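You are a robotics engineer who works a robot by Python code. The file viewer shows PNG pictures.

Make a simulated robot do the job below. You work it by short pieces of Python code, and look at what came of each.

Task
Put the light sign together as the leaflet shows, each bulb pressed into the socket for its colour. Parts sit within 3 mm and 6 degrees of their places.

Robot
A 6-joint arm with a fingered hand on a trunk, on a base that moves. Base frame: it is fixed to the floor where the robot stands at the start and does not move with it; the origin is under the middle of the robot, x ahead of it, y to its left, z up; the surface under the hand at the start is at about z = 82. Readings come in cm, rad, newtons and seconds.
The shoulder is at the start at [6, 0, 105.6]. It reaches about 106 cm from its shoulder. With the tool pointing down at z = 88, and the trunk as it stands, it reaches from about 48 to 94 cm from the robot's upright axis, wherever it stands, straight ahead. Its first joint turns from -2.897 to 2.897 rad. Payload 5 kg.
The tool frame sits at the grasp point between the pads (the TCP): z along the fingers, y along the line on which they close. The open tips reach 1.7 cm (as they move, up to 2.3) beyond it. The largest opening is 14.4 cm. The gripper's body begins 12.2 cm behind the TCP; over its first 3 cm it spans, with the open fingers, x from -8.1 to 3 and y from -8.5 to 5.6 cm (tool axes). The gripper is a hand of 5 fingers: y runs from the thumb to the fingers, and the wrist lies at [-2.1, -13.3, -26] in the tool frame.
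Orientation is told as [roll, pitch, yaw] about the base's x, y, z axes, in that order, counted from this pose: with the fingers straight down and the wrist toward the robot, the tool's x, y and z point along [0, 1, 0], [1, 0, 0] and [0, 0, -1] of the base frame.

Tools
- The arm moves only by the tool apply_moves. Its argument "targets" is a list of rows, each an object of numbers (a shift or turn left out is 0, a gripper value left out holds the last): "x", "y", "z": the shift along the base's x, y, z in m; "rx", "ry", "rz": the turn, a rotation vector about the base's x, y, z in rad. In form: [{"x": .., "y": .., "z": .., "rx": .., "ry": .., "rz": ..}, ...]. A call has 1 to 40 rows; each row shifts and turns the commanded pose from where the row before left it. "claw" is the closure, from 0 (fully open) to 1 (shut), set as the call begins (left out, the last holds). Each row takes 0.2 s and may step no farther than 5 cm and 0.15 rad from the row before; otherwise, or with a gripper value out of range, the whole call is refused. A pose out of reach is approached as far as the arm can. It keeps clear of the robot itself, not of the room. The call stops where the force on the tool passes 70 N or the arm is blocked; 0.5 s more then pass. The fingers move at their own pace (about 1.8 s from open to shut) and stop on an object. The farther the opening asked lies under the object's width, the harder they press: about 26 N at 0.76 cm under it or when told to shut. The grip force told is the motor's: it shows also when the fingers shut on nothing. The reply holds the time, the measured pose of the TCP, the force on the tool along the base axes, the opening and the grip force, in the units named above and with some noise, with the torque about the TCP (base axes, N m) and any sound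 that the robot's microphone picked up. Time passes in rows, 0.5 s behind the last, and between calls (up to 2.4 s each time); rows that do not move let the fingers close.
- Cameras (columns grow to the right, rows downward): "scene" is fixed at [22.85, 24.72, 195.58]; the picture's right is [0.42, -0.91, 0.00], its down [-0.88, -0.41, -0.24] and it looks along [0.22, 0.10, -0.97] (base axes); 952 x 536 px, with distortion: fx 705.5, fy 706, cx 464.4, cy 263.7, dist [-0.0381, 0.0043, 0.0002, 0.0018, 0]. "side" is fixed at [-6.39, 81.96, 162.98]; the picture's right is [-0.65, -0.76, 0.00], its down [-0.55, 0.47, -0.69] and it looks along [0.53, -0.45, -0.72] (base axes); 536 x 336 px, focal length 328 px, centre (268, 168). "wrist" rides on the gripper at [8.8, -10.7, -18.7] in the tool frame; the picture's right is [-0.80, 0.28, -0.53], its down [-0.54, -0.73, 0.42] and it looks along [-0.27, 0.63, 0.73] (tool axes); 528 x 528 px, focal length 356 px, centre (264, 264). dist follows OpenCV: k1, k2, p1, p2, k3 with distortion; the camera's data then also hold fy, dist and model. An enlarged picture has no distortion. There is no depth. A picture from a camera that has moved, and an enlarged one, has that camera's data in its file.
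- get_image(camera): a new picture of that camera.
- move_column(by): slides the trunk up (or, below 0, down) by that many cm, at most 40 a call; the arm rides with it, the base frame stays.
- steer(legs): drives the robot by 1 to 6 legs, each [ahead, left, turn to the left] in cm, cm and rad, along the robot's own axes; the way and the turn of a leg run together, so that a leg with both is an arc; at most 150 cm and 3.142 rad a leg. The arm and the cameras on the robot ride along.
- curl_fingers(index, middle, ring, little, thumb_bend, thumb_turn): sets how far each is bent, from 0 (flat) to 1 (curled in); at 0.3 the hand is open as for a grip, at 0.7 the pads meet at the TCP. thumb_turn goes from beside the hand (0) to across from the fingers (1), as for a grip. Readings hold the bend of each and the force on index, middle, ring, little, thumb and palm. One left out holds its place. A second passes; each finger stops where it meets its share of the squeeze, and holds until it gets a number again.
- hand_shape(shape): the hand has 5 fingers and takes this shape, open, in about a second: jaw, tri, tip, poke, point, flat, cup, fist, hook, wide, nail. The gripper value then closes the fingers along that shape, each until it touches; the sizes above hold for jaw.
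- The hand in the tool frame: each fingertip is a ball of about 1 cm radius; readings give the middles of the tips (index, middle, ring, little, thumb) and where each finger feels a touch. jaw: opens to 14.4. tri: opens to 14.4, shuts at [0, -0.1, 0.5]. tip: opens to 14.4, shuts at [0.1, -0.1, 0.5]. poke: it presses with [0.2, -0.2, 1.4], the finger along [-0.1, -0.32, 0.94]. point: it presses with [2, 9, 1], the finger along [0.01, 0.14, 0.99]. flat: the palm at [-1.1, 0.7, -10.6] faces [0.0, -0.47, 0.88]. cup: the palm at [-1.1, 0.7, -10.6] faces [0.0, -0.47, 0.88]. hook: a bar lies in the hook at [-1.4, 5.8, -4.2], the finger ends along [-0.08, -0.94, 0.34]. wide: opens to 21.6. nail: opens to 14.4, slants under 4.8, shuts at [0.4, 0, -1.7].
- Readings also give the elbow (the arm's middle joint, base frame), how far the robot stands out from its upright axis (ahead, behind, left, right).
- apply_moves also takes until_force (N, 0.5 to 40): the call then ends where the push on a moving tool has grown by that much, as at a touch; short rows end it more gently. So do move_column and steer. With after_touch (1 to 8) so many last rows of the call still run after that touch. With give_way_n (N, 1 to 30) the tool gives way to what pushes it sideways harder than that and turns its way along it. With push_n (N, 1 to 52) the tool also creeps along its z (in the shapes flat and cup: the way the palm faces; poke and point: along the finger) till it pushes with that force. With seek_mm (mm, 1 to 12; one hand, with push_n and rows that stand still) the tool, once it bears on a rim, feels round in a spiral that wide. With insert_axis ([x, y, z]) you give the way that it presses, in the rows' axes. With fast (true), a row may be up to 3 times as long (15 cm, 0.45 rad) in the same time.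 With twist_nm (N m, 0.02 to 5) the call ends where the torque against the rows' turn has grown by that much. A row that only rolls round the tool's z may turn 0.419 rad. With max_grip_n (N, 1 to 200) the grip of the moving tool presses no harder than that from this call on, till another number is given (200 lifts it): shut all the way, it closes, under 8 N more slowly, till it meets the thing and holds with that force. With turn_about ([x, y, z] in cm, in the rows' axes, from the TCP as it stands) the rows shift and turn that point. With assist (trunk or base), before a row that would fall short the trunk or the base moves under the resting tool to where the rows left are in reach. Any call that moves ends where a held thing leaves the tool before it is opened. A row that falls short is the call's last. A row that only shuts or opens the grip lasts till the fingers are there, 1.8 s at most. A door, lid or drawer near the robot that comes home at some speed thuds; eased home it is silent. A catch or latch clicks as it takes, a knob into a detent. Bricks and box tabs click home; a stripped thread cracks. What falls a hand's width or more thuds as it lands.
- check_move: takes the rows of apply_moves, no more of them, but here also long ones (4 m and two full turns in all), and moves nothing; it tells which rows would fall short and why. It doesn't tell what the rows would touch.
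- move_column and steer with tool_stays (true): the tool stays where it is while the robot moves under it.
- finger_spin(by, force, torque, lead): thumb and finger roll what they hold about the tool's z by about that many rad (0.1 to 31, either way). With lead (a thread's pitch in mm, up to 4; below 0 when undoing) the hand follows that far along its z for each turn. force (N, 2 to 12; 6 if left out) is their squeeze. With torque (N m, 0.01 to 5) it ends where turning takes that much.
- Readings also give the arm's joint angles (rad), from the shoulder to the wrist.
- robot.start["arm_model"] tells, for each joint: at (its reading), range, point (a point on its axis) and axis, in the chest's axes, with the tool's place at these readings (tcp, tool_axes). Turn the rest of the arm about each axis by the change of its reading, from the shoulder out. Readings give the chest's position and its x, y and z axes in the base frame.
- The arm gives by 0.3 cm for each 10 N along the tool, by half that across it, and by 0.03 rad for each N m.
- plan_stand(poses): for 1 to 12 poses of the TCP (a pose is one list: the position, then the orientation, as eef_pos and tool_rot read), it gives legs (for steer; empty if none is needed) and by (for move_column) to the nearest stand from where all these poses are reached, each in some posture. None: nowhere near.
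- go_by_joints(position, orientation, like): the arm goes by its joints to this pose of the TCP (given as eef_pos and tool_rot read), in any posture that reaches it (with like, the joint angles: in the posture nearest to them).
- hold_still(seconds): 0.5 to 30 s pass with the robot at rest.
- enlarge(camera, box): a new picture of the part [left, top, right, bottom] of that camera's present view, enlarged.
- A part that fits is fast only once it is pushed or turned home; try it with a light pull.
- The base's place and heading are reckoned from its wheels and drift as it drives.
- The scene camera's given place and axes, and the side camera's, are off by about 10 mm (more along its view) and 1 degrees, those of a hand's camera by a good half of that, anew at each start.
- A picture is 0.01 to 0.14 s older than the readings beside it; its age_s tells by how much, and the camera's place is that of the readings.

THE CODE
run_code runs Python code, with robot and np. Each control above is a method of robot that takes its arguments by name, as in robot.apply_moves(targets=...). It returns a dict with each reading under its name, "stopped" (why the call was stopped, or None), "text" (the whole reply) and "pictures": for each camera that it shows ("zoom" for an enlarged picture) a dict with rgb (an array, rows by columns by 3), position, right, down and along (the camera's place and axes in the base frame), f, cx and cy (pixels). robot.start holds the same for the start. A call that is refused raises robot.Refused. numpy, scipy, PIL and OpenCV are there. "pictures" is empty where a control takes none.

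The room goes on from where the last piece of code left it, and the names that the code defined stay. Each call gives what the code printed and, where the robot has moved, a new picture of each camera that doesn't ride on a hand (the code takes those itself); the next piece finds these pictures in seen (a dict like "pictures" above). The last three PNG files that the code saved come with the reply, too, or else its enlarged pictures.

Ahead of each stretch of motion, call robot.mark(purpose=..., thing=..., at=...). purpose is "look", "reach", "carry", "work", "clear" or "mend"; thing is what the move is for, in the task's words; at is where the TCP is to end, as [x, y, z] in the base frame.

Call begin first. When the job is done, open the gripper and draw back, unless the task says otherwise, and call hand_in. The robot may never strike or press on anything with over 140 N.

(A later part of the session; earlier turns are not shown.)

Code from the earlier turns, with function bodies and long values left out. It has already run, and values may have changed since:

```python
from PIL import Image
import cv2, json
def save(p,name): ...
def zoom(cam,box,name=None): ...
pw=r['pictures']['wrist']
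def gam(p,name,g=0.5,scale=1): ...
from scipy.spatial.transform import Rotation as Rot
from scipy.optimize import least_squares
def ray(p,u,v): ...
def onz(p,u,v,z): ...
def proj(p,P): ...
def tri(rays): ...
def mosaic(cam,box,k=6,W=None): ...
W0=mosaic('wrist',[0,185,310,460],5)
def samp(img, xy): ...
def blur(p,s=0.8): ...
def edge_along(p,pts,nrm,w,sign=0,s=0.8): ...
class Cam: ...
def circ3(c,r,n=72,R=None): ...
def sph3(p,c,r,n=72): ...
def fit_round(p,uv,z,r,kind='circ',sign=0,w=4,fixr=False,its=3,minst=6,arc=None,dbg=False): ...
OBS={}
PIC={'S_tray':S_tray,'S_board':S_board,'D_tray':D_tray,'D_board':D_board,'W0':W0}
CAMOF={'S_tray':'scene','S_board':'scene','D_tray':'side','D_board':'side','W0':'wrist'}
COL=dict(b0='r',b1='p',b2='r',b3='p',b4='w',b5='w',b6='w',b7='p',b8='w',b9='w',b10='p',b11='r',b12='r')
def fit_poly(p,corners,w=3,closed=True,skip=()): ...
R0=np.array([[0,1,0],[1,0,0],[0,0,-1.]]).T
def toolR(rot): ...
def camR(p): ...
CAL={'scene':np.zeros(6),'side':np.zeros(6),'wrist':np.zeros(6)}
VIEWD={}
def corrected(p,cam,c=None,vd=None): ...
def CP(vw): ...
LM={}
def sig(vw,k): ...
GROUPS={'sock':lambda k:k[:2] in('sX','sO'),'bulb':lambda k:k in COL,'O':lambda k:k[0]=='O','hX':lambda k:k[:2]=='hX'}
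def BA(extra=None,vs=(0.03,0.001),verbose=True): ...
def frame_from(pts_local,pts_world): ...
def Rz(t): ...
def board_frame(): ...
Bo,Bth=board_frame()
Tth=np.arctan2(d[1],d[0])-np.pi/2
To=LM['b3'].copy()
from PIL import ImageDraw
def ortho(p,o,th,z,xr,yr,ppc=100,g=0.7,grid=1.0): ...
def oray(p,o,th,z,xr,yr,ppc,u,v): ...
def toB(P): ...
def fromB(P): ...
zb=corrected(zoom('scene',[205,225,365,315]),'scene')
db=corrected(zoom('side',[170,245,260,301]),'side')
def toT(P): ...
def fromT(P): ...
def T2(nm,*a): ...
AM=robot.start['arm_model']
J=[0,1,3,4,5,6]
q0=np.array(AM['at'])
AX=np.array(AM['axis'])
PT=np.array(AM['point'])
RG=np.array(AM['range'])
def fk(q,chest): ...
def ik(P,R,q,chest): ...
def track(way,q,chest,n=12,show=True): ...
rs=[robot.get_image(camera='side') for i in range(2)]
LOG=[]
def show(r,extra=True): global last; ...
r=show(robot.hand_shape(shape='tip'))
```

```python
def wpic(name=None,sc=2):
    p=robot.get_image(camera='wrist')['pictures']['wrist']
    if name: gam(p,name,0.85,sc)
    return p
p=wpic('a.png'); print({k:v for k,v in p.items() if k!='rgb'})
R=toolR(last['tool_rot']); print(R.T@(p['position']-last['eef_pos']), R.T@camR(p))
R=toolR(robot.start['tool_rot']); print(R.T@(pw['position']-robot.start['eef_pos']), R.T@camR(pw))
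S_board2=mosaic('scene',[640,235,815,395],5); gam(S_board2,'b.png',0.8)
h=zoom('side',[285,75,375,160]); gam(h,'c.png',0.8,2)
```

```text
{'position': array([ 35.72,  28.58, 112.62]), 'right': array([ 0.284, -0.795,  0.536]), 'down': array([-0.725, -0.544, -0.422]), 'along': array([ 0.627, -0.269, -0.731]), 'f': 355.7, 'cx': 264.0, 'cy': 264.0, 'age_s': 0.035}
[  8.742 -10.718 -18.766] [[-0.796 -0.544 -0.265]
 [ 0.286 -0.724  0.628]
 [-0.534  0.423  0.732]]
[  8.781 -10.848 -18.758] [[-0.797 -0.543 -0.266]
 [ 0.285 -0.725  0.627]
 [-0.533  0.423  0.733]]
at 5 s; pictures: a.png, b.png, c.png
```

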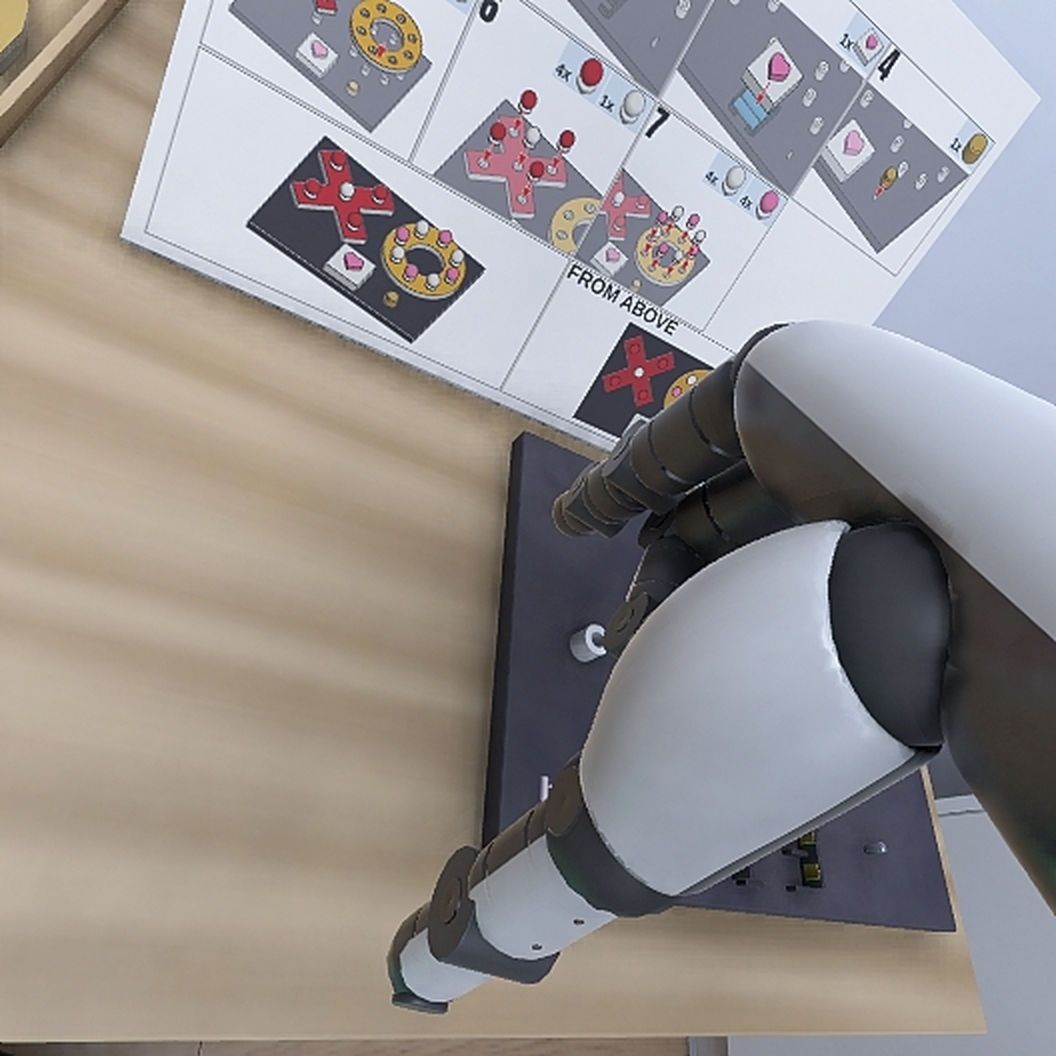

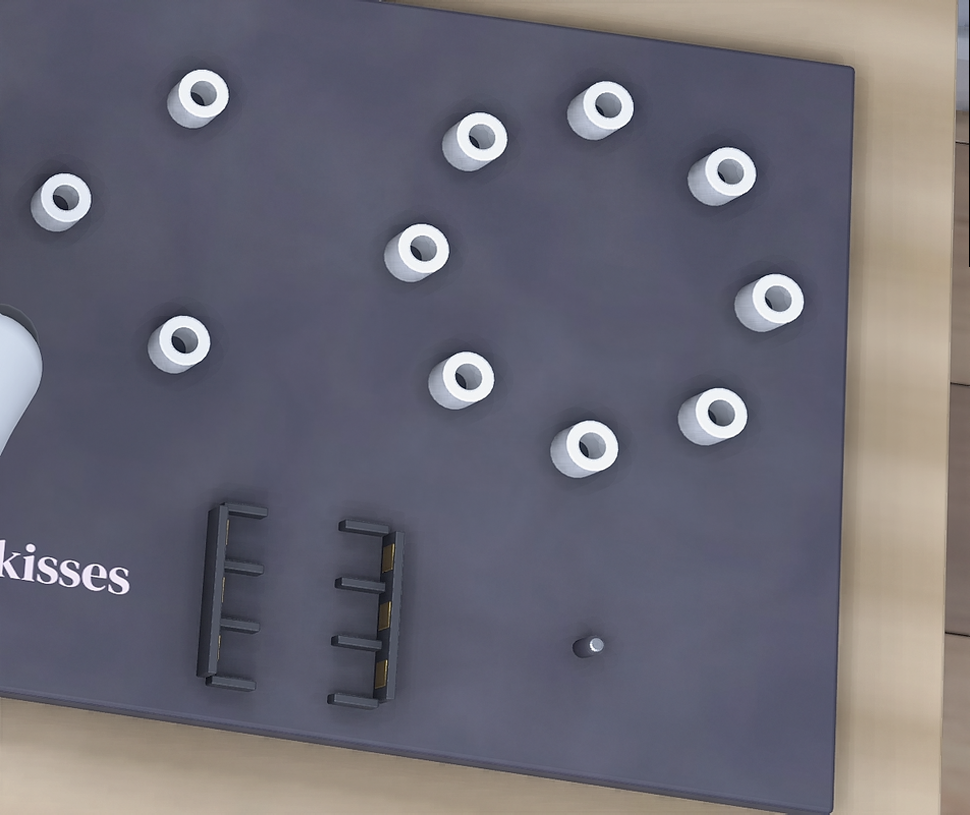

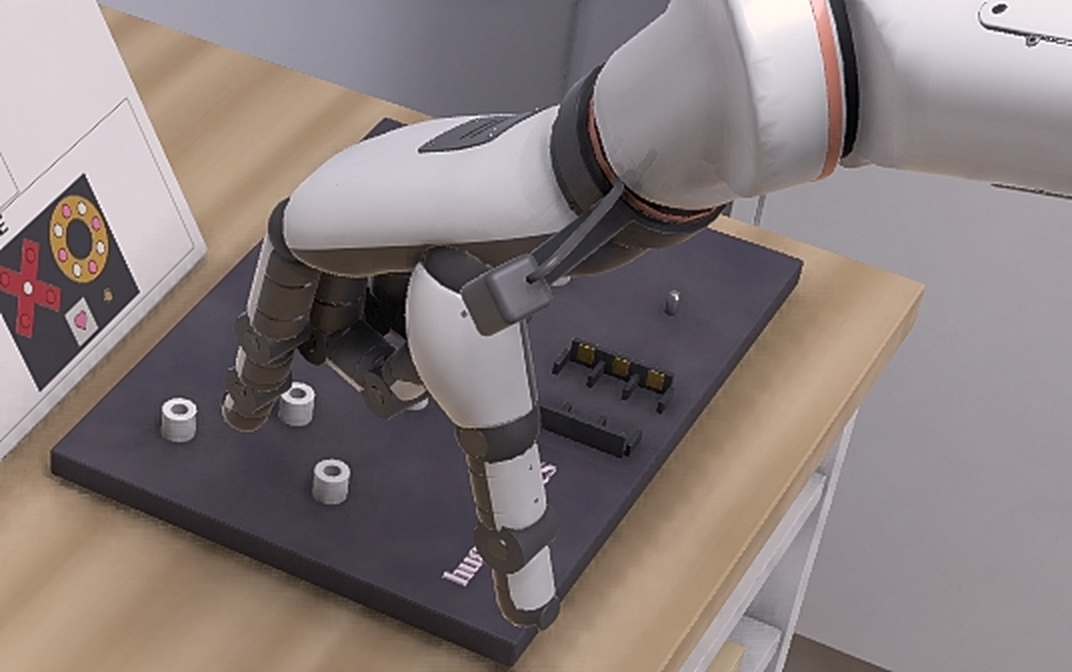

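```python
def fit_model(model,x0,views,ws=(4,2.5,1.5,1.5),prior=None,minst=5,sblur=0.8):
    """model(x,p)-> list of (polyline Nx3, sign); edges are searched along the image normal"""
    x=np.array(x0,float)
    for w in ws:
        data=[]
        for p in views:
            h,wd=p['rgb'].shape[:2]; D=[]
            for L in model(x,p):
                q=proj(p,L); tg=np.gradient(q,axis=0); n=np.stack([tg[:,1],-tg[:,0]],1); n/=np.linalg.norm(n,axis=1)[:,None]+1e-12
                ww=w*p.get('wscale',1)
                off,st=edge_along(p,q,n,ww,0,sblur)
                ok=(st>minst)&(q[:,0]>4)&(q[:,1]>4)&(q[:,0]<wd-4)&(q[:,1]<h-4)&(np.abs(off)<ww)
                if 'mask' in p: ok&=samp(p['mask'].astype(np.float32),q)>0.5
                D.append((q+off[:,None]*n,n,ok))
            data.append(D)
        def f(x):
            r=[]
            for p,D in zip(views,data):
                for L,(e,n,ok) in zip(model(x,p),D): r.append((((proj(p,L)-e)*n).sum(1))[ok]/p.get('wscale',1))
            if prior is not None: r.append((x-np.array(x0))/np.array(prior)*0.3)
            return np.concatenate(r)
        s=least_squares(f,x,loss='cauchy',f_scale=0.4,x_scale='jac'); x=s.x
    r=np.abs(s.fun); return x,(round(float(np.median(r)),2),int((r<0.7).sum()),len(r))
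def overlay(p,lines,name=None,sc=2,box=None,g=0.8,pad=60,col=(0,255,0)):
    qs=[proj(p,L) for L in lines]; h,w=p['rgb'].shape[:2]
    if box is None:
        a=np.concatenate(qs); box=[max(0,a[:,0].min()-pad),max(0,a[:,1].min()-pad),min(w,a[:,0].max()+pad),min(h,a[:,1].max()+pad)]
    box=[int(b) for b in box]
    im=Image.fromarray((255*(p['rgb'][box[1]:box[3],box[0]:box[2]]/255.)**g).astype(np.uint8))
    if sc is None or sc>50: sc=(sc or 700)/max(im.size)
    im=im.resize((int(im.width*sc),int(im.height*sc)),Image.LANCZOS); dr=ImageDraw.Draw(im)
    for q in qs:
        for u,v in (q-box[:2])*sc: dr.rectangle([u-0.6,v-0.6,u+0.6,v+0.6],fill=col)
    if name: im.save(name)
    return im
def hcat(ims,name):
    H=max(i.height for i in ims); o=Image.new('RGB',(sum(i.width for i in ims),H)); x=0
    for i in ims: o.paste(i,(x,0)); x+=i.width
    o.save(name)
def seg(a,b,n=20,m=0.08): return np.array(a)+np.linspace(m,1-m,n)[:,None]*(np.array(b)-np.array(a))
def cyl_lines(p,c,ax,L,r,both=True,near_full=False):
    c=np.array(c);ax=np.array(ax)/np.linalg.norm(ax); v=p['position']-c; vp=v-ax*(v@ax); D=np.linalg.norm(vp); e1=vp/D; e2=np.cross(ax,e1)
    ca=r/D; sa=np.sqrt(1-ca*ca); out=[]
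    for s in(1,-1):
        o=r*(ca*e1+s*sa*e2); out.append(seg(c+o-ax*L/2,c+o+ax*L/2))
    for s in(1,-1):
        cc=c+s*ax*L/2; facing=(p['position']-cc)@(s*ax)>0
        a=np.linspace(-1.25,1.25,16)+(np.pi if facing else 0)
        out.append(cc+(r-0.02)*(np.outer(np.cos(a),e1)+np.outer(np.sin(a),e2)))
    return out
def batmodel(x,p):
    ax=[np.cos(x[3])*np.cos(x[4]),np.sin(x[3])*np.cos(x[4]),np.sin(x[4])]
    return cyl_lines(p,x[:3],ax,x[5],x[6])
BAT=[]
for tx in [-10.3,-13.1,-15.9]:
    x,e=fit_model(batmodel,[*fromT([tx,12.1,-2.38]),Tth+np.pi/2,0,4.9,0.71],[zb,db],ws=(5,3,2,1.5),prior=[1,1,1,1,0.01,1,1]); BAT.append(x); print(x,toT(x[:3]),np.degrees(x[3]-Tth),e)
hcat([overlay(p,sum([batmodel(x,p) for x in BAT],[]),sc=750,pad=30) for p in (zb,db)],'a.png')
# ---------- motion helpers
class S: pass
S.pos=np.array([46.42,19.78,93.92]); S.R=toolR([-0.002,0,-0.0015])
def yawR(y): return toolR([0,0,np.radians(y)])
def curyaw(): return np.degrees(Rot.from_matrix(S.R@R0.T).as_euler('xyz')[2])
def plan(way,R1=None,v=4.4,acc=1.5,rnd=4.0,rot_span=(0,1),wmax=0.13,vend=None):
    """rows through waypoints (rounded corners), turning to R1 on the way"""
    W=[S.pos.copy()]+[np.array(w,float) for w in way]
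    pts=[W[0]]
    for i in range(1,len(W)-1):
        a,b,c=W[i-1],W[i],W[i+1]; la,lc=np.linalg.norm(a-b),np.linalg.norm(c-b)
        rr=rnd[i-1] if np.ndim(rnd) else rnd
        p0=b+(a-b)/max(la,1e-9)*min(rr,la*(0.5 if i>1 else 0.8)); p2=b+(c-b)/max(lc,1e-9)*min(rr*2.5,lc*(0.5 if i<len(W)-2 else 0.8)) if la<lc else b+(c-b)/max(lc,1e-9)*min(rr,lc*(0.5 if i<len(W)-2 else 0.8))
        if la>=lc: p0=b+(a-b)/max(la,1e-9)*min(rr*2.5,la*(0.5 if i>1 else 0.8))
        for t in np.linspace(0,1,15): pts.append((1-t)**2*p0+2*t*(1-t)*b+t*t*p2)
    pts.append(W[-1]); pts=np.array(pts); s=np.r_[0,np.cumsum(np.linalg.norm(np.diff(pts,axis=0),axis=1))]; L=s[-1]
    rv=np.zeros(3) if R1 is None else Rot.from_matrix(R1@S.R.T).as_rotvec(); ang=np.linalg.norm(rv)
    for n in range(1,80):
        k=np.arange(n)+0.5; prof=np.minimum(np.minimum(k*acc+0.2,(n-k)*acc*0.75+0.2),v)
        u=np.r_[0,np.cumsum(prof)]/prof.sum()
        ur=np.clip((u-rot_span[0])/(rot_span[1]-rot_span[0]),0,1)
        if prof.sum()>=L and (np.diff(ur)*ang).max()<=wmax: break
    P=np.stack([np.interp(u*L,s,pts[:,i]) for i in range(3)],1)
    return [mkrow(d,rv*dr) for d,dr in zip(np.diff(P,axis=0),np.diff(ur))]
def mkrow(d=(0,0,0),rv=(0,0,0)): return dict(x=float(d[0])/100,y=float(d[1])/100,z=float(d[2])/100,rx=float(rv[0]),ry=float(rv[1]),rz=float(rv[2]))
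def run(rows,quiet=False,**kw):
    r=robot.apply_moves(targets=rows,**kw)
    for w in rows:
        S.pos=S.pos+100*np.array([w.get('x',0),w.get('y',0),w.get('z',0)]); S.R=Rot.from_rotvec([w.get('rx',0),w.get('ry',0),w.get('rz',0)]).as_matrix()@S.R
    show(r,not quiet); print('   cmd',S.pos,'yaw %.2f'%curyaw(),'rows',len(rows)); return r
def go(way,yaw=None,claw=None,R1=None,pk={},**kw):
    rows=plan(way,yawR(yaw) if yaw is not None else R1,**pk)
    if claw is not None: rows[0]['claw']=float(claw)
    return run(rows,**kw)
print(robot.check_move(targets=plan([[40,50,99],[36,72.7,92],[36,72.7,83.5]],yawR(-76.3)))['text'])
```

```text
[35.834 72.712 83.109  1.808 -0.004  4.889  0.701] [-10.318  12.036  -2.305] 89.89825994689431 (0.13, 143, 151)
[33.107 72.046 83.107  1.808 -0.007  4.887  0.708] [-13.125  12.035  -2.307] 89.8565012034247 (0.16, 140, 150)
[30.377 71.377 83.11   1.807 -0.011  4.89   0.709] [-15.936  12.032  -2.304] 89.79858770290785 (0.15, 141, 150)
every row is in reach
fingertips at the last pose, as now bent (base frame): [[37.8, 65.4, 82.9], [34.6, 72.9, 89.6], [32.2, 72.8, 91.1], [30.7, 72.8, 91.5], [34.0, 80.8, 83.2]]
at 5 s; pictures: scene, side, a.png
```

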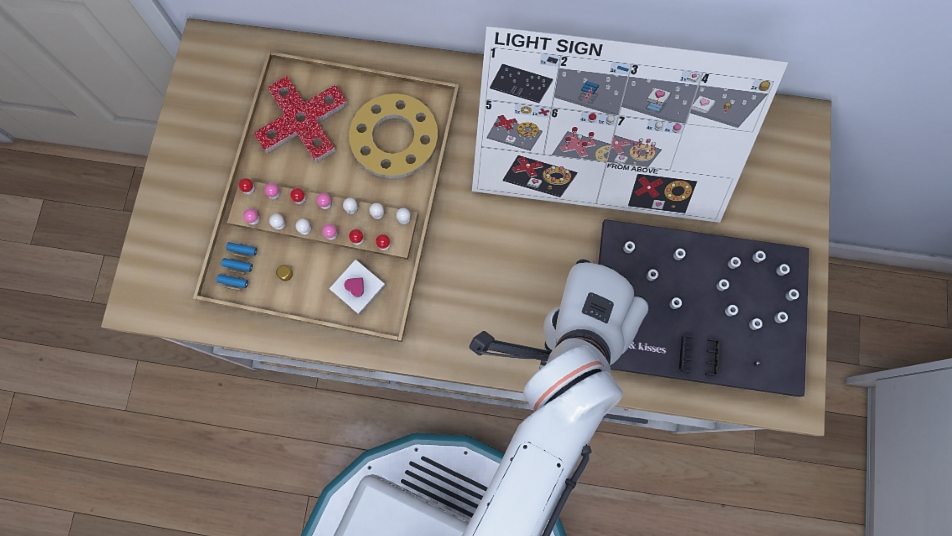

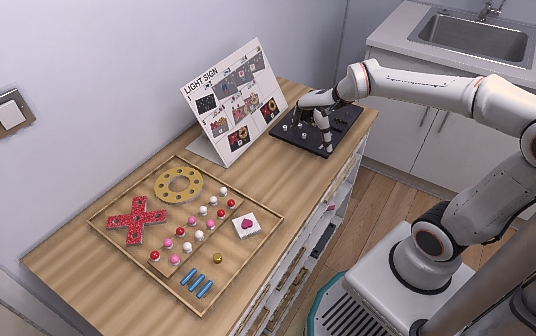

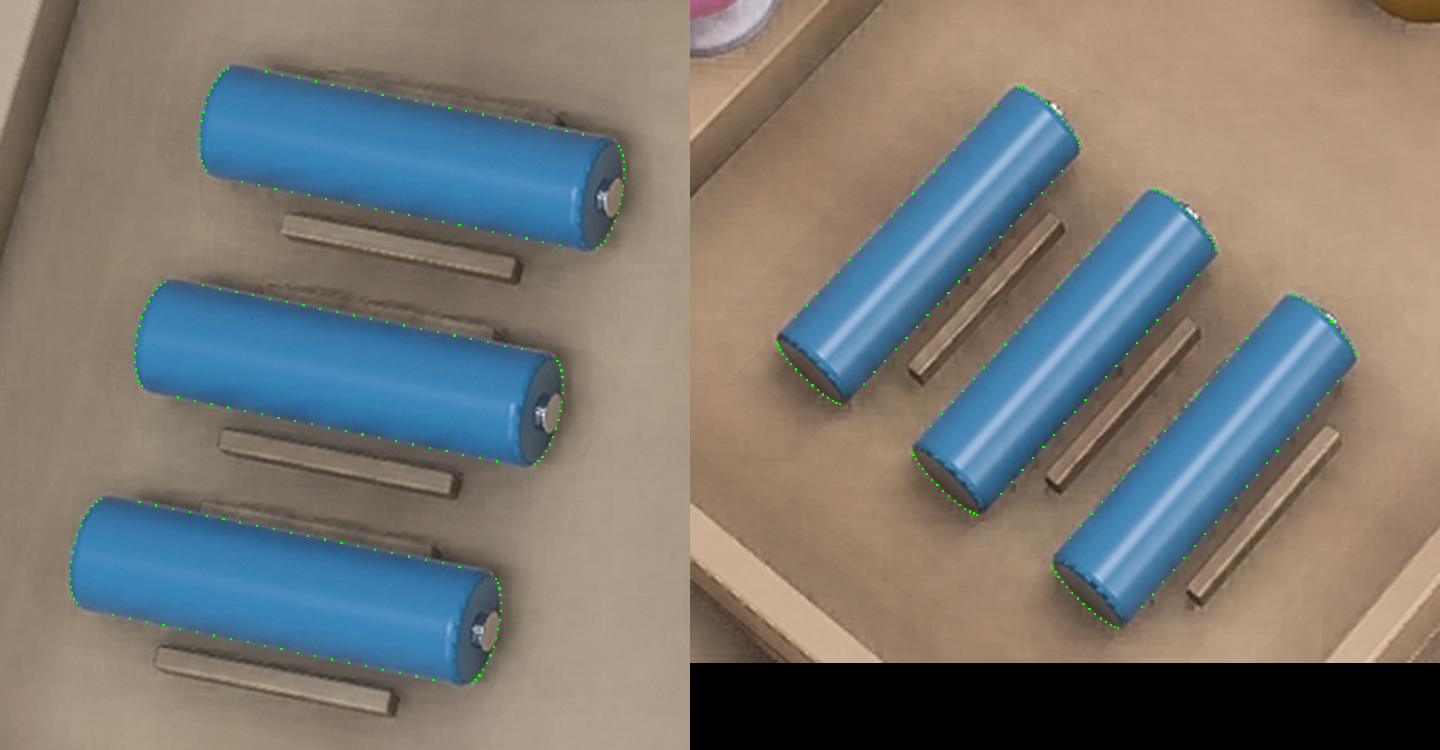

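```python
PIC['S_board2']=S_board2; CAMOF['S_board2']='scene'; OBS['S_board2']={}
p=CP('S_board2')
for k in LM:
    if k[:2]=='sO': OBS['S_board2'][k]=fit_round(p,proj(p,LM[k]),LM[k][2],0.43,sign=1,w=3)[0]
for k in ['sOa','sOg','sOh']: OBS['S_board'].pop(k)
W1=mosaic('wrist',[240,290,480,470],3)
go([[41,48,98]],yaw=-32,claw=0.58)
p=wpic('a.png')
```

```text
Traceback (most recent call last):
  File "code21", line 8, in <module>
    go([[41,48,98]],yaw=-32,claw=0.58)
    ~~^^^^^^^^^^^^^^^^^^^^^^^^^^^^^^^^
  File "code20", line 92, in go
    return run(rows,**kw)
  File "code20", line 85, in run
    r=robot.apply_moves(targets=rows,**kw)
Refused: a row must be an object with the names that the interface gives
at 5 s; pictures: 073_zoom.png, 074_zoom.png, 075_zoom.png
```

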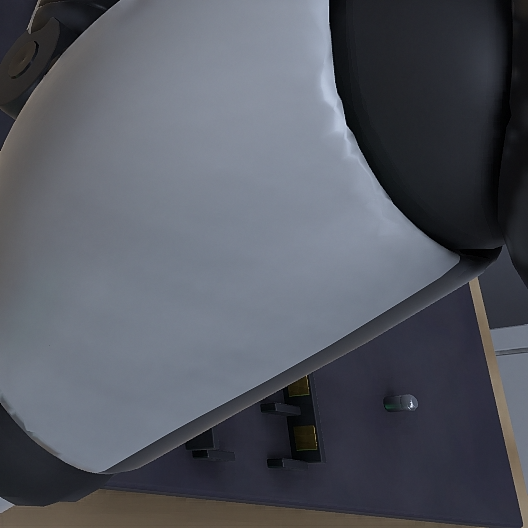

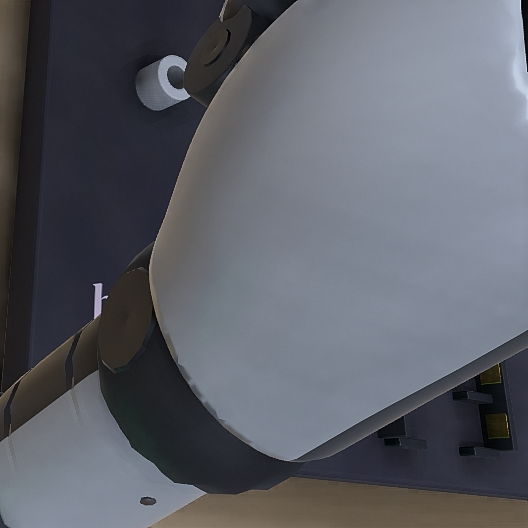

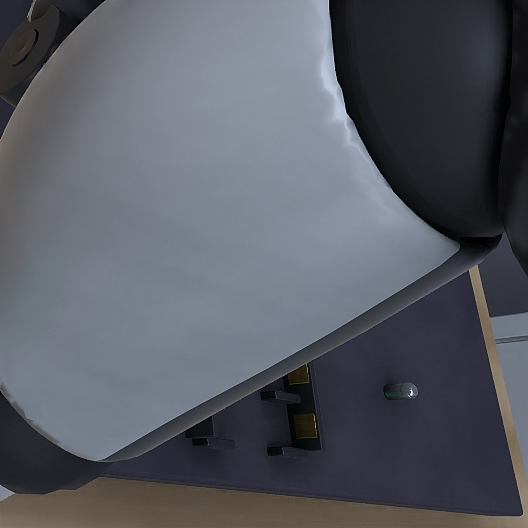

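```python
def go(way,yaw=None,claw=None,R1=None,pk={},**kw):
    rows=plan(way,yawR(yaw) if yaw is not None else R1,**pk)
    if claw is not None: kw['claw']=float(claw)
    return run(rows,**kw)
go([[41,48,98]],yaw=-32,claw=0.58)
p=wpic('a.png')
print(p['position']-S.R@[8.8,-10.7,-18.7])
```

```text
t 8.0 pos [40.81, 47.9, 98.05] rot [-0.003, 0.004, -0.559] F [0.4, 0.4, 0.4] T [0.0, -0.04, 0.02] w 5.93 gf 0.0 stopped: None
  tips [-0.02, 4.02, 0.53] [-0.03, -4.15, 0.31] mid [-1.3, -0.5, -6.66] ff [0.0, 0.0, 0.0, 0.0, 0.0, 0.1] q [-0.846, -0.035, 0.0, 1.847, -1.11, 1.525, 1.141]
   {"joints allow a turn about the tool's z of": [1.396, -3.142]}
   cmd [41. 48. 98.] yaw -32.00 rows 10
[40.911 47.937 98.11 ]
at 8 s; pictures: scene, side, a.png
```

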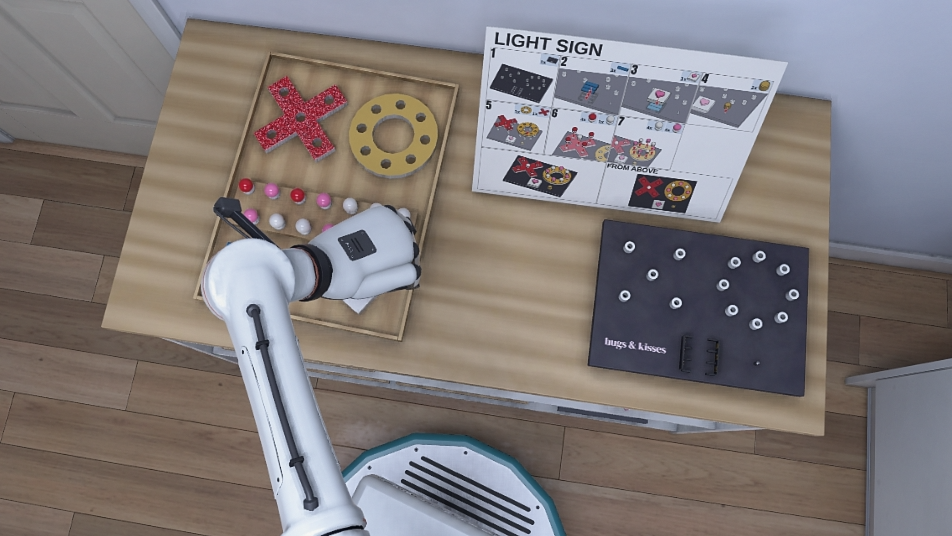

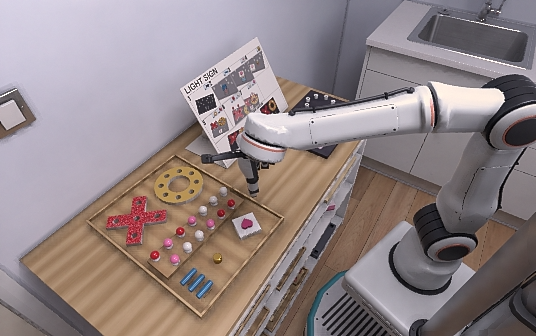

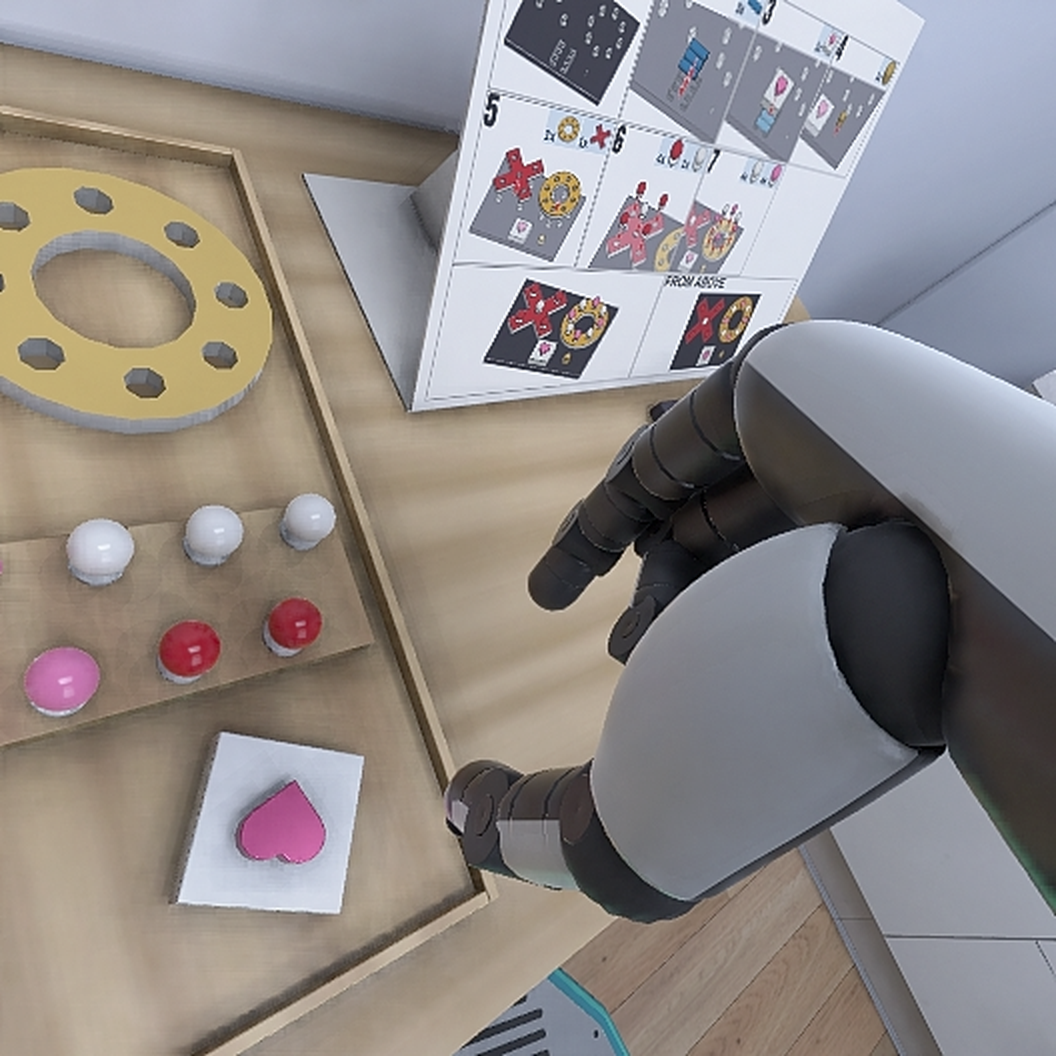

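```python
def blank(): Image.new('RGB',(8,8)).save('n.png')
def addview(name,p,keys,shift=(0,0),w=8,verbose=True):
    PIC[name]=p; CAMOF[name]='wrist'; OBS[name]={}; q=CP(name); h,wd=p['rgb'].shape[:2]
    for k in keys:
        uv=proj(q,LM[k])+shift
        if not(15<uv[0]<wd-15 and 15<uv[1]<h-15): continue
        if k in COL: a=fit_round(q,uv,LM[k][2],1.172,kind='sph',w=w,its=5,arc=p.get('arc',(150,30)))
        elif k[0]=='O' or k[:2]=='hX': a=fit_round(q,uv,LM[k][2],0.877,sign=1,w=w,its=5)
        else: a=fit_round(q,uv,LM[k][2],0.43,sign=1,w=w,its=5)
        if a is None: continue
        if verbose: print(k,a[0]-uv,'r %.3f %.2f %d'%a[1:])
        OBS[name][k]=a[0]
W2=mosaic('wrist',[0,75,176,470],3); W2['last']=last
q=corrected(W2,'wrist')
hcat([overlay(q,[sph3(q,LM[k],1.17) for k in ['b4','b5','b6','b10','b11','b12']]+[circ3(LM['O%d'%i],0.877) for i in range(8)],sc=0.8),Image.fromarray(zoom('wrist',[200,240,376,460])['rgb']).resize((800,800))],'a.png')
```

```text
at 8 s; pictures: a.png
```

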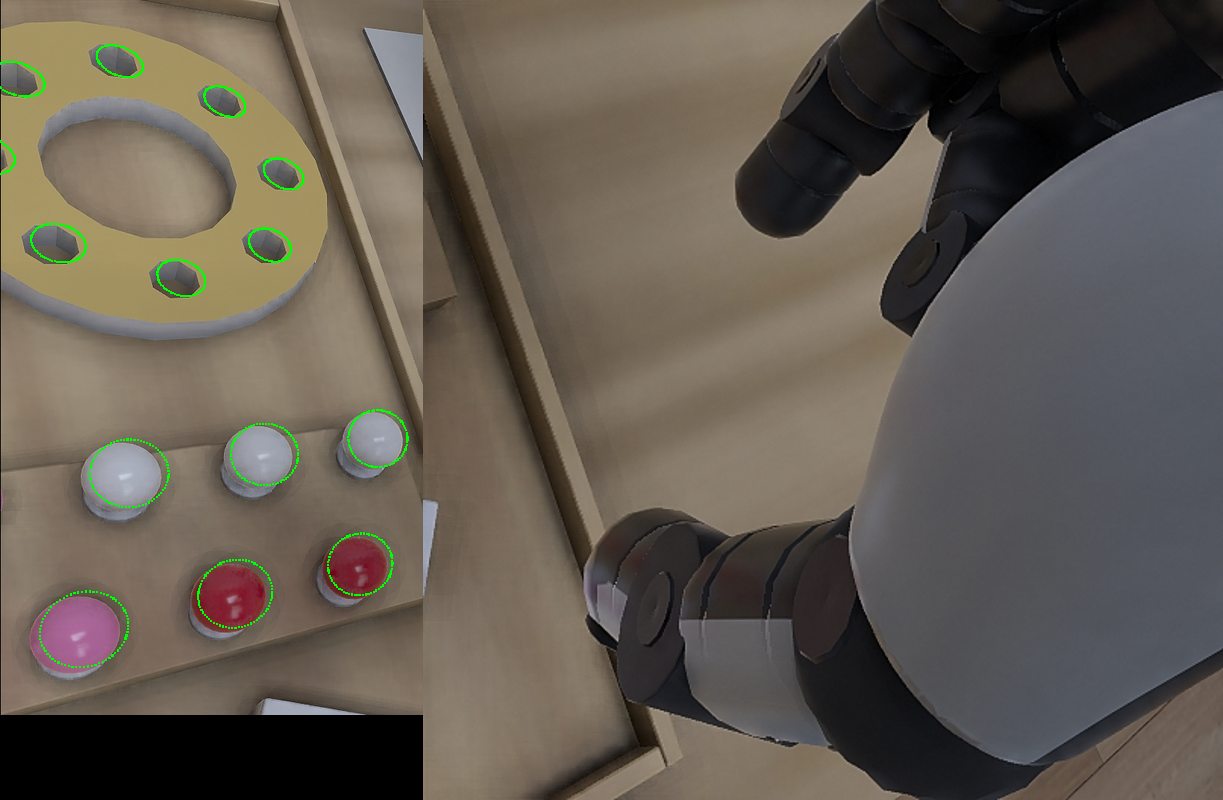

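```python
addview('W2',W2,['b4','b5','b6','b10','b11','b12'],shift=(-7,4),w=6)
o=dict(OBS['W2']); addview('W2',W2,['O0','O1','O2','O3','O4'],shift=(-4,1),w=6); OBS['W2'].update(o)
go([[35.2,72.7,91.5]],yaw=-76.3)
p=wpic('a.png')
print(p['position']-S.R@[8.8,-10.7,-18.7])
```

```text
b4 [-3.27  1.12] r 1.184 0.09 47
b5 [-1.022  0.08 ] r 1.184 0.09 47
b6 [ 0.477 -0.677] r 1.187 0.07 48
b10 [-4.477  3.662] r 1.187 0.09 47
b11 [-2.015  1.357] r 1.169 0.16 41
b12 [-0.401  0.563] r 1.164 0.28 34
O0 [-4.697 -1.122] r 0.887 0.37 54
O1 [-3.29  -0.799] r 0.887 0.36 58
O2 [-2.809 -0.219] r 0.886 0.36 57
O3 [-3.128  0.628] r 0.886 0.33 57
O4 [-4.436  1.265] r 0.884 0.41 52
t 10.5 pos [35.14, 72.79, 91.53] rot [0.0, -0.004, -1.33] F [0.6, -0.1, 0.3] T [0.01, -0.02, -0.01] w 5.93 gf 0.1 stopped: None
  tips [-0.02, 4.02, 0.53] [-0.03, -4.15, 0.31] mid [-1.3, -0.5, -6.66] ff [0.1, 0.0, 0.0, 0.0, 0.1, 0.1] q [-1.134, 0.895, 0.0, 0.677, -1.728, 2.848, 1.07]
   {"joints allow a turn about the tool's z of": [0.0, -4.189]}
   cmd [35.2 72.7 91.5] yaw -76.30 rows 10
[35.135 72.79  91.56 ]
at 10 s; pictures: scene, side, a.png
```

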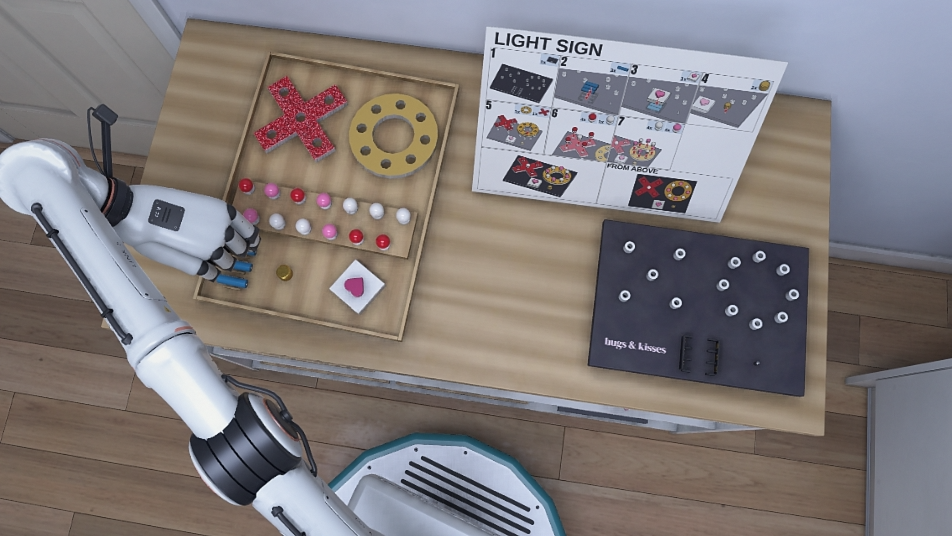

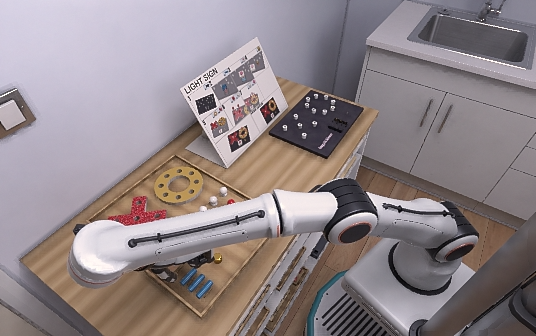

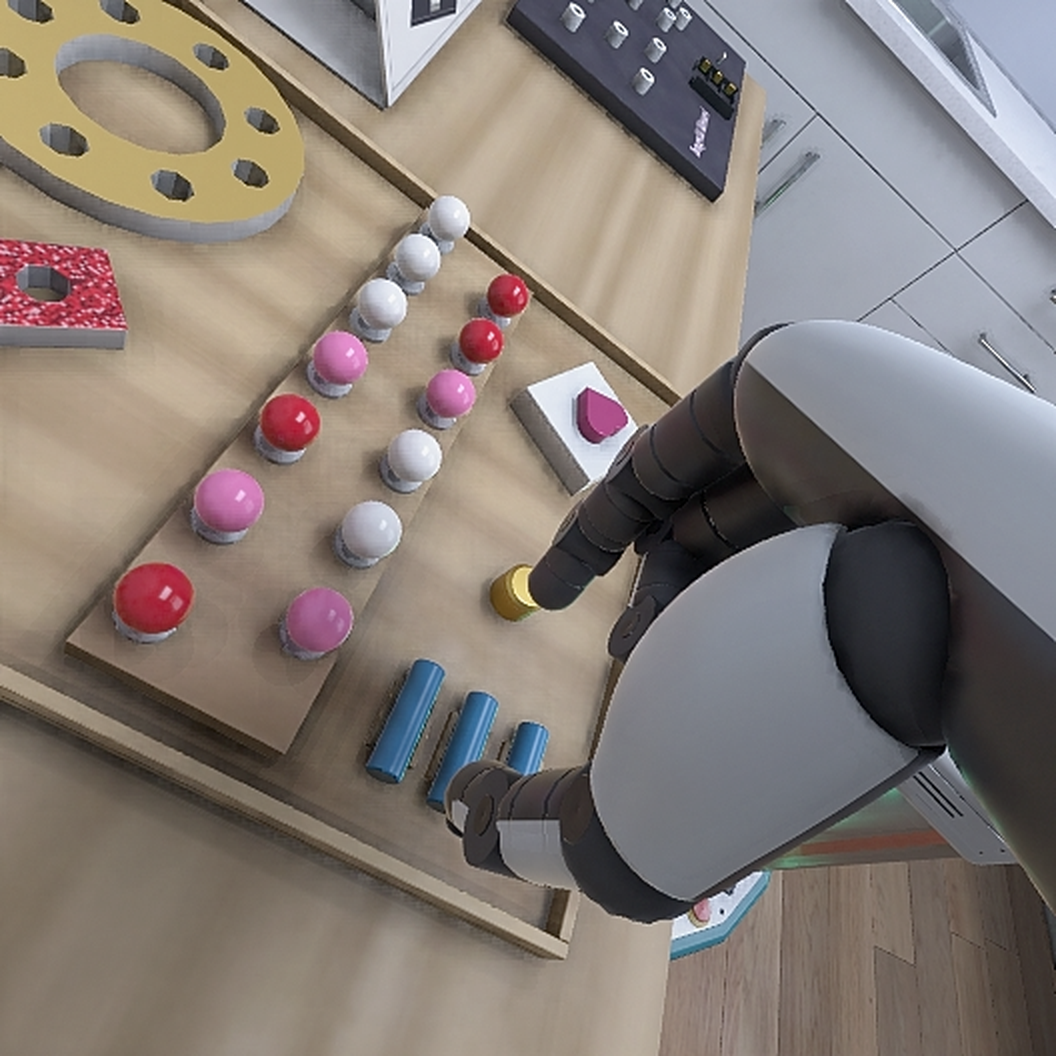

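```python
W3=mosaic('wrist',[0,0,352,410],3); W3['last']=last
q=corrected(W3,'wrist')
overlay(q,[sph3(q,LM[k],1.17) for k in COL]+[circ3(LM['O%d'%i],0.877) for i in range(8)]+[circ3(LM[k],0.43) for k in LM if k[:2]=='sX']+batmodel(BAT[0],q),'a.png',sc=0.9)
```

```text
at 10 s; pictures: a.png
```

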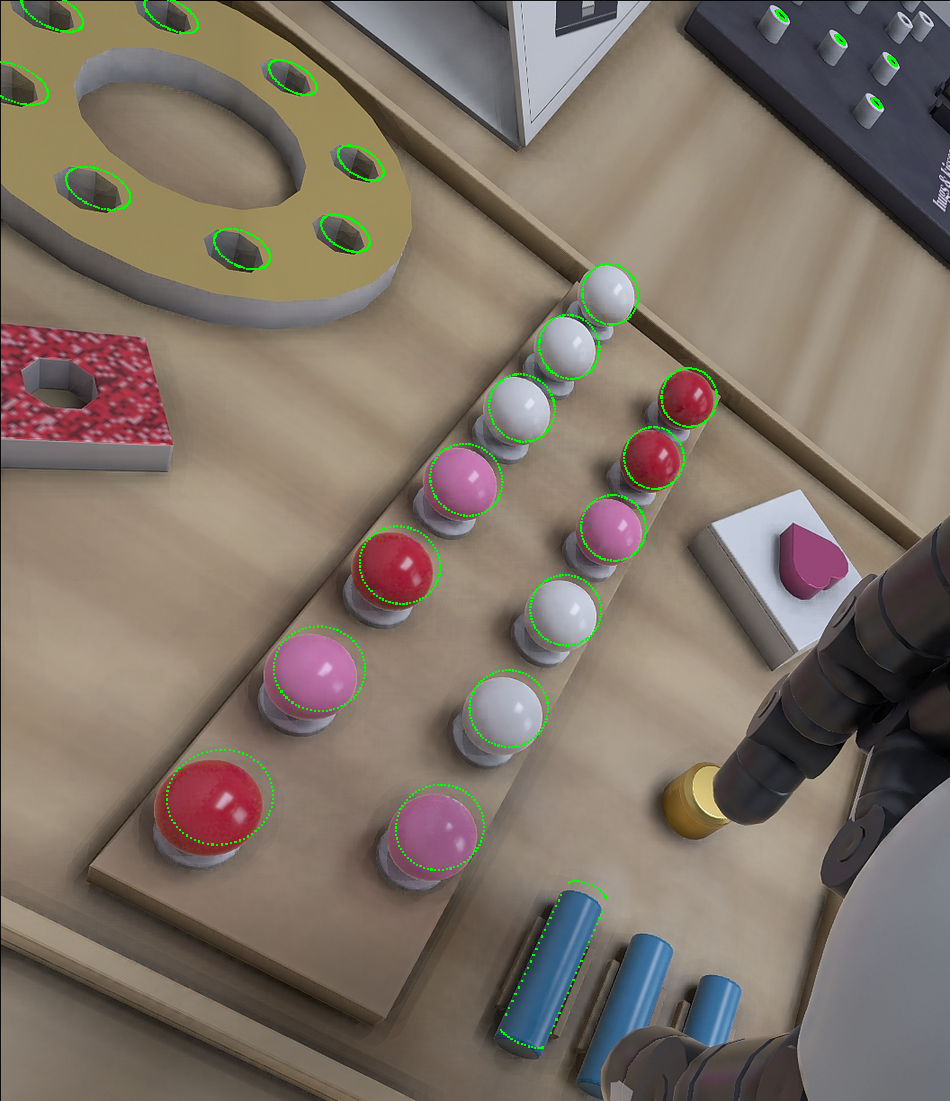

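```python
def pnp(p,P,uv,pr=(0.5,0.01),sg=0.3):
    def cam(x):
        q=dict(p); R=Rot.from_rotvec(x[3:]).as_matrix()@camR(p); q.update(position=p['position']+x[:3],right=R[:,0],down=R[:,1],along=R[:,2]); return q
    f=lambda x:np.r_[((proj(cam(x),P)-uv)/sg).ravel(),x[:3]/pr[0],x[3:]/pr[1]]
    s=least_squares(f,np.zeros(6),loss='cauchy',f_scale=2,x_scale='jac'); return cam(s.x),s.x
def up_arc(q,P,half=115):
    d=proj(q,np.array(P)+[0,0,1])-proj(q,P); a=np.degrees(np.arctan2(d[1],d[0])); return (a-half,a+half)
def fit_lm(q,k,w):
    uv=proj(q,LM[k]); h,wd=q['rgb'].shape[:2]
    if not(10<uv[0]<wd-10 and 10<uv[1]<h-10): return None
    if k in COL:
        a=fit_round(q,uv,LM[k][2],RB,kind='sph',w=w,its=4,arc=up_arc(q,LM[k])); ok=a and a[3]>=30 and abs(a[1]-RB)<0.05
    elif k[0]=='O' or k[:2]=='hX': a=fit_round(q,uv,LM[k][2],0.877,sign=1,w=w,its=4); ok=a and a[3]>=25 and abs(a[1]-0.877)<0.04
    else: a=fit_round(q,uv,LM[k][2],0.425,sign=1,w=w,its=4); ok=a and a[3]>=50 and abs(a[1]-0.425)<0.04
    return a[0] if ok else None
RB=1.175
def locate(p,keys,w=12,verbose=True):
    blur(p); q0_=corrected(p,'wrist'); q=q0_
    for ww in (w,4,2.5):
        o={k:fit_lm(q,k,ww) for k in keys}; o={k:v for k,v in o.items() if v is not None}
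        if not o: return q0_,o,np.zeros(6)
        q,x=pnp(q0_,np.array([LM[k] for k in o]),np.array(list(o.values())))
    e=proj(q,np.array([LM[k] for k in o]))-np.array(list(o.values()))
    o={k:v for (k,v),ee in zip(o.items(),e) if np.linalg.norm(ee)<2}
    if verbose: print('located with',list(o),'rms %.2f'%np.sqrt((e**2).mean()),'corr',x*[1,1,1,1e3,1e3,1e3])
    return q,o,x
def addview(name,p,keys,w=12):
    q,o,x=locate(p,keys,w); PIC[name]=p; CAMOF[name]='wrist'; OBS[name]=o; return q
addview('W3',W3,list(COL)+['O2','O3','O4','O5','O1','sXtl','sXc','sXbl','sXbr'])
addview('W2',W2,['b4','b5','b6','b10','b11','b12','O0','O1','O2','O3','O4'])
VS={'W0':[0.4,0.4,0.05,0.001,0.001,0.004]}
def BA(vs=(0.03,0.0007),verbose=True,extra=None):
    names=sorted({k for v in OBS for k in OBS[v] if sum(k in OBS[u] for u in OBS)>=2})
    for k in names:
        if k not in LM: LM[k]=tri([ray(CP(v),*OBS[v][k]) for v in OBS if k in OBS[v]])[0]
    wv=[v for v in OBS if CAMOF[v]=='wrist']
    x0=np.concatenate([CAL['scene'],CAL['side'],CAL['wrist']]+[VIEWD.get(v,np.zeros(6)) for v in wv]+[LM[k] for k in names])
    ix={k:i for i,k in enumerate(names)}
    ob={v:([ix[k] for k in OBS[v] if k in ix],np.array([OBS[v][k] for k in OBS[v] if k in ix]),np.array([sig(v,k) for k in OBS[v] if k in ix])) for v in OBS}
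    CR={v:camR(PIC[v]) for v in OBS}
    gi=[[ix[k] for k in names if t(k)] for t in GROUPS.values()]
    def un(x):
        return {'scene':x[:6],'side':x[6:12],'wrist':x[12:18]},{v:x[18+6*i:24+6*i] for i,v in enumerate(wv)},x[18+6*len(wv):].reshape(-1,3)
    rod=lambda v:cv2.Rodrigues(np.ascontiguousarray(v))[0]
    def f(x,det=False):
        cal,vd,P=un(x); r=[];D={}
        for v in OBS:
            if not len(ob[v][0]): continue
            p=PIC[v];c=cal[CAMOF[v]];pos=p['position']+CR[v]@c[:3];R=CR[v]@rod(c[3:])
            if v in vd: pos=pos+vd[v][:3];R=rod(vd[v][3:])@R
            Q=(P[ob[v][0]]-pos)@R
            e=Q[:,:2]/Q[:,2:]*p['f']+[p['cx'],p['cy']]-ob[v][1]; D[v]=e; r.append((e/ob[v][2][:,None]).ravel())
        for c,s in [('scene',1),('side',1),('wrist',0.55)]: r.append(cal[c]/(s*np.array([0.7,0.7,1.2,0.012,0.012,0.012])))
        for v in wv: r.append(vd[v]/np.array(VS.get(v,[vs[0]]*3+[vs[1]]*3)))
        for g in gi:
            z=P[g,2]; r.append((z-z.mean())/0.01)
        if extra: r.append(extra(cal,vd,{k:P[ix[k]] for k in names}))
        return D if det else np.concatenate(r)
    s=least_squares(f,x0,x_scale='jac',loss='soft_l1',f_scale=2)
    cal,vd,P=un(s.x); CAL.update(cal); VIEWD.update(vd)
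    for k in names: LM[k]=P[ix[k]]
    sd=np.sqrt(np.diag(np.linalg.inv(s.jac.T@s.jac)))
    global Bo,Bth,To,Tth
    Bo,Bth=board_frame(); d=LM['b0']-LM['b6']; Tth=np.arctan2(d[1],d[0])-np.pi/2; To=LM['b3'].copy()
    if verbose:
        for v,e in f(s.x,True).items(): print(v,'rms px %.2f'%np.sqrt((e**2).mean()),(vd[v]*[1,1,1,1e3,1e3,1e3]) if v in vd else '')
        for i,c in enumerate(['scene','side','wrist']): print(c,CAL[c]*[1,1,1,1e3,1e3,1e3],sd[6*i:6*i+6]*[1,1,1,1e3,1e3,1e3])
        o=18+6*len(wv)
        for k in ['sXc','b3']: print(k,LM[k],sd[o+3*ix[k]:o+3*ix[k]+3])
        print('Bth %.2f Tth %.2f pitch %.4f'%(np.degrees(Bth),np.degrees(Tth),np.linalg.norm(d)/6))
BA()
blank()
```

```text
located with ['b0', 'b1', 'b2', 'b3', 'b4', 'b5', 'b6', 'b7', 'b8', 'b9', 'b10', 'b11', 'b12', 'O2', 'O3', 'O4', 'O5', 'O1', 'sXtl', 'sXc', 'sXbl', 'sXbr'] rms 0.22 corr [ 0.083 -0.418 -0.063  0.297  0.603 -0.925]
code10:37: RuntimeWarning: invalid value encountered in sqrt
  return p['position']+d*(L-r*r/L)+r*np.sqrt(1-r*r/L/L)*(np.outer(np.cos(a),e1)+np.outer(np.sin(a),e2))
located with ['b4', 'b5', 'b6', 'b10', 'b11', 'b12', 'O0', 'O1', 'O2', 'O3', 'O4'] rms 0.16 corr [ 0.236 -0.281  0.01   1.836  1.87  -1.173]
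S_tray rms px 0.11 
S_board rms px 0.03 
D_tray rms px 0.15 
D_board rms px 0.02 
W0 rms px 0.02 [-0.166  0.121  0.03   0.098 -0.206  0.87 ]
S_board2 rms px 0.03 
W2 rms px 0.13 [-0.001  0.002 -0.002  0.085  0.13  -0.114]
W3 rms px 0.17 [ 0.    -0.003 -0.009  0.021  0.12   0.072]
scene [  0.172  -0.738   0.419   7.971 -10.111  -3.94 ] [0.272 0.265 0.531 1.209 1.338 4.016]
side [-0.221 -0.067 -0.111 -2.733 -1.542 -3.751] [0.317 0.302 0.469 0.745 2.909 3.036]
wrist [ -0.128  -0.114   0.041 -13.625  -0.667  -5.159] [0.23  0.22  0.328 2.322 1.861 3.113]
sXc [60.29   9.752 85.126] [0.253 0.236 0.432]
b3 [48.837 63.617 85.413] [0.107 0.102 0.429]
Bth 16.74 Tth 13.76 pitch 4.5058
at 10 s; pictures: n.png
```

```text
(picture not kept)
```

```python
CT=np.array([8.8,-10.7,-18.7]); 
CRT=camR(dict(right=np.array([-0.7965,0.2855,-0.5335]),down=np.array([-0.5435,-0.7245,0.423]),along=np.array([-0.2655,0.6275,0.7325])))
def toolcam(p,c=None):
    q=dict(p); q.update(position=CT,right=CRT[:,0],down=CRT[:,1],along=CRT[:,2]); return corrected(q,'wrist',c)
def tcp_of(p):
    R=camR(p)@CRT.T; return p['position']-R@CT,R
zi=zoom('wrist',[245,235,333,323]); zt=zoom('wrist',[205,360,293,448])
ft=last['fingertips']
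ims=[overlay(toolcam(zi),[sph3(toolcam(zi),ft[0],1.0)],sc=1,box=[0,0,528,528],g=0.5),overlay(toolcam(zt),[sph3(toolcam(zt),ft[4],1.1)],sc=1,box=[0,0,528,528],g=0.5)]
f0=robot.start['fingertips']; q=toolcam(W0)
ims.append(overlay(q,[sph3(q,f0[0],1.0),sph3(q,f0[1],1.0)],sc=528,g=0.5))
hcat(ims,'a.png')
zs=corrected(zoom('side',[140,240,230,296]),'side'); P,R=tcp_of(zi); print(P,Rot.from_matrix(R@R0.T).as_euler('xyz'))
zc=corrected(zoom('scene',[160,190,320,280]),'scene')
hcat([overlay(z,[sph3(z,P+R@ft[0],1.0),sph3(z,P+R@ft[4],1.1)],sc=700,pad=100,g=0.6) for z in (zs,zc)],'b.png')
```

```text
[35.198 72.742 91.572] [ 0.002 -0.003 -1.33 ]
at 10 s; pictures: a.png, b.png
```

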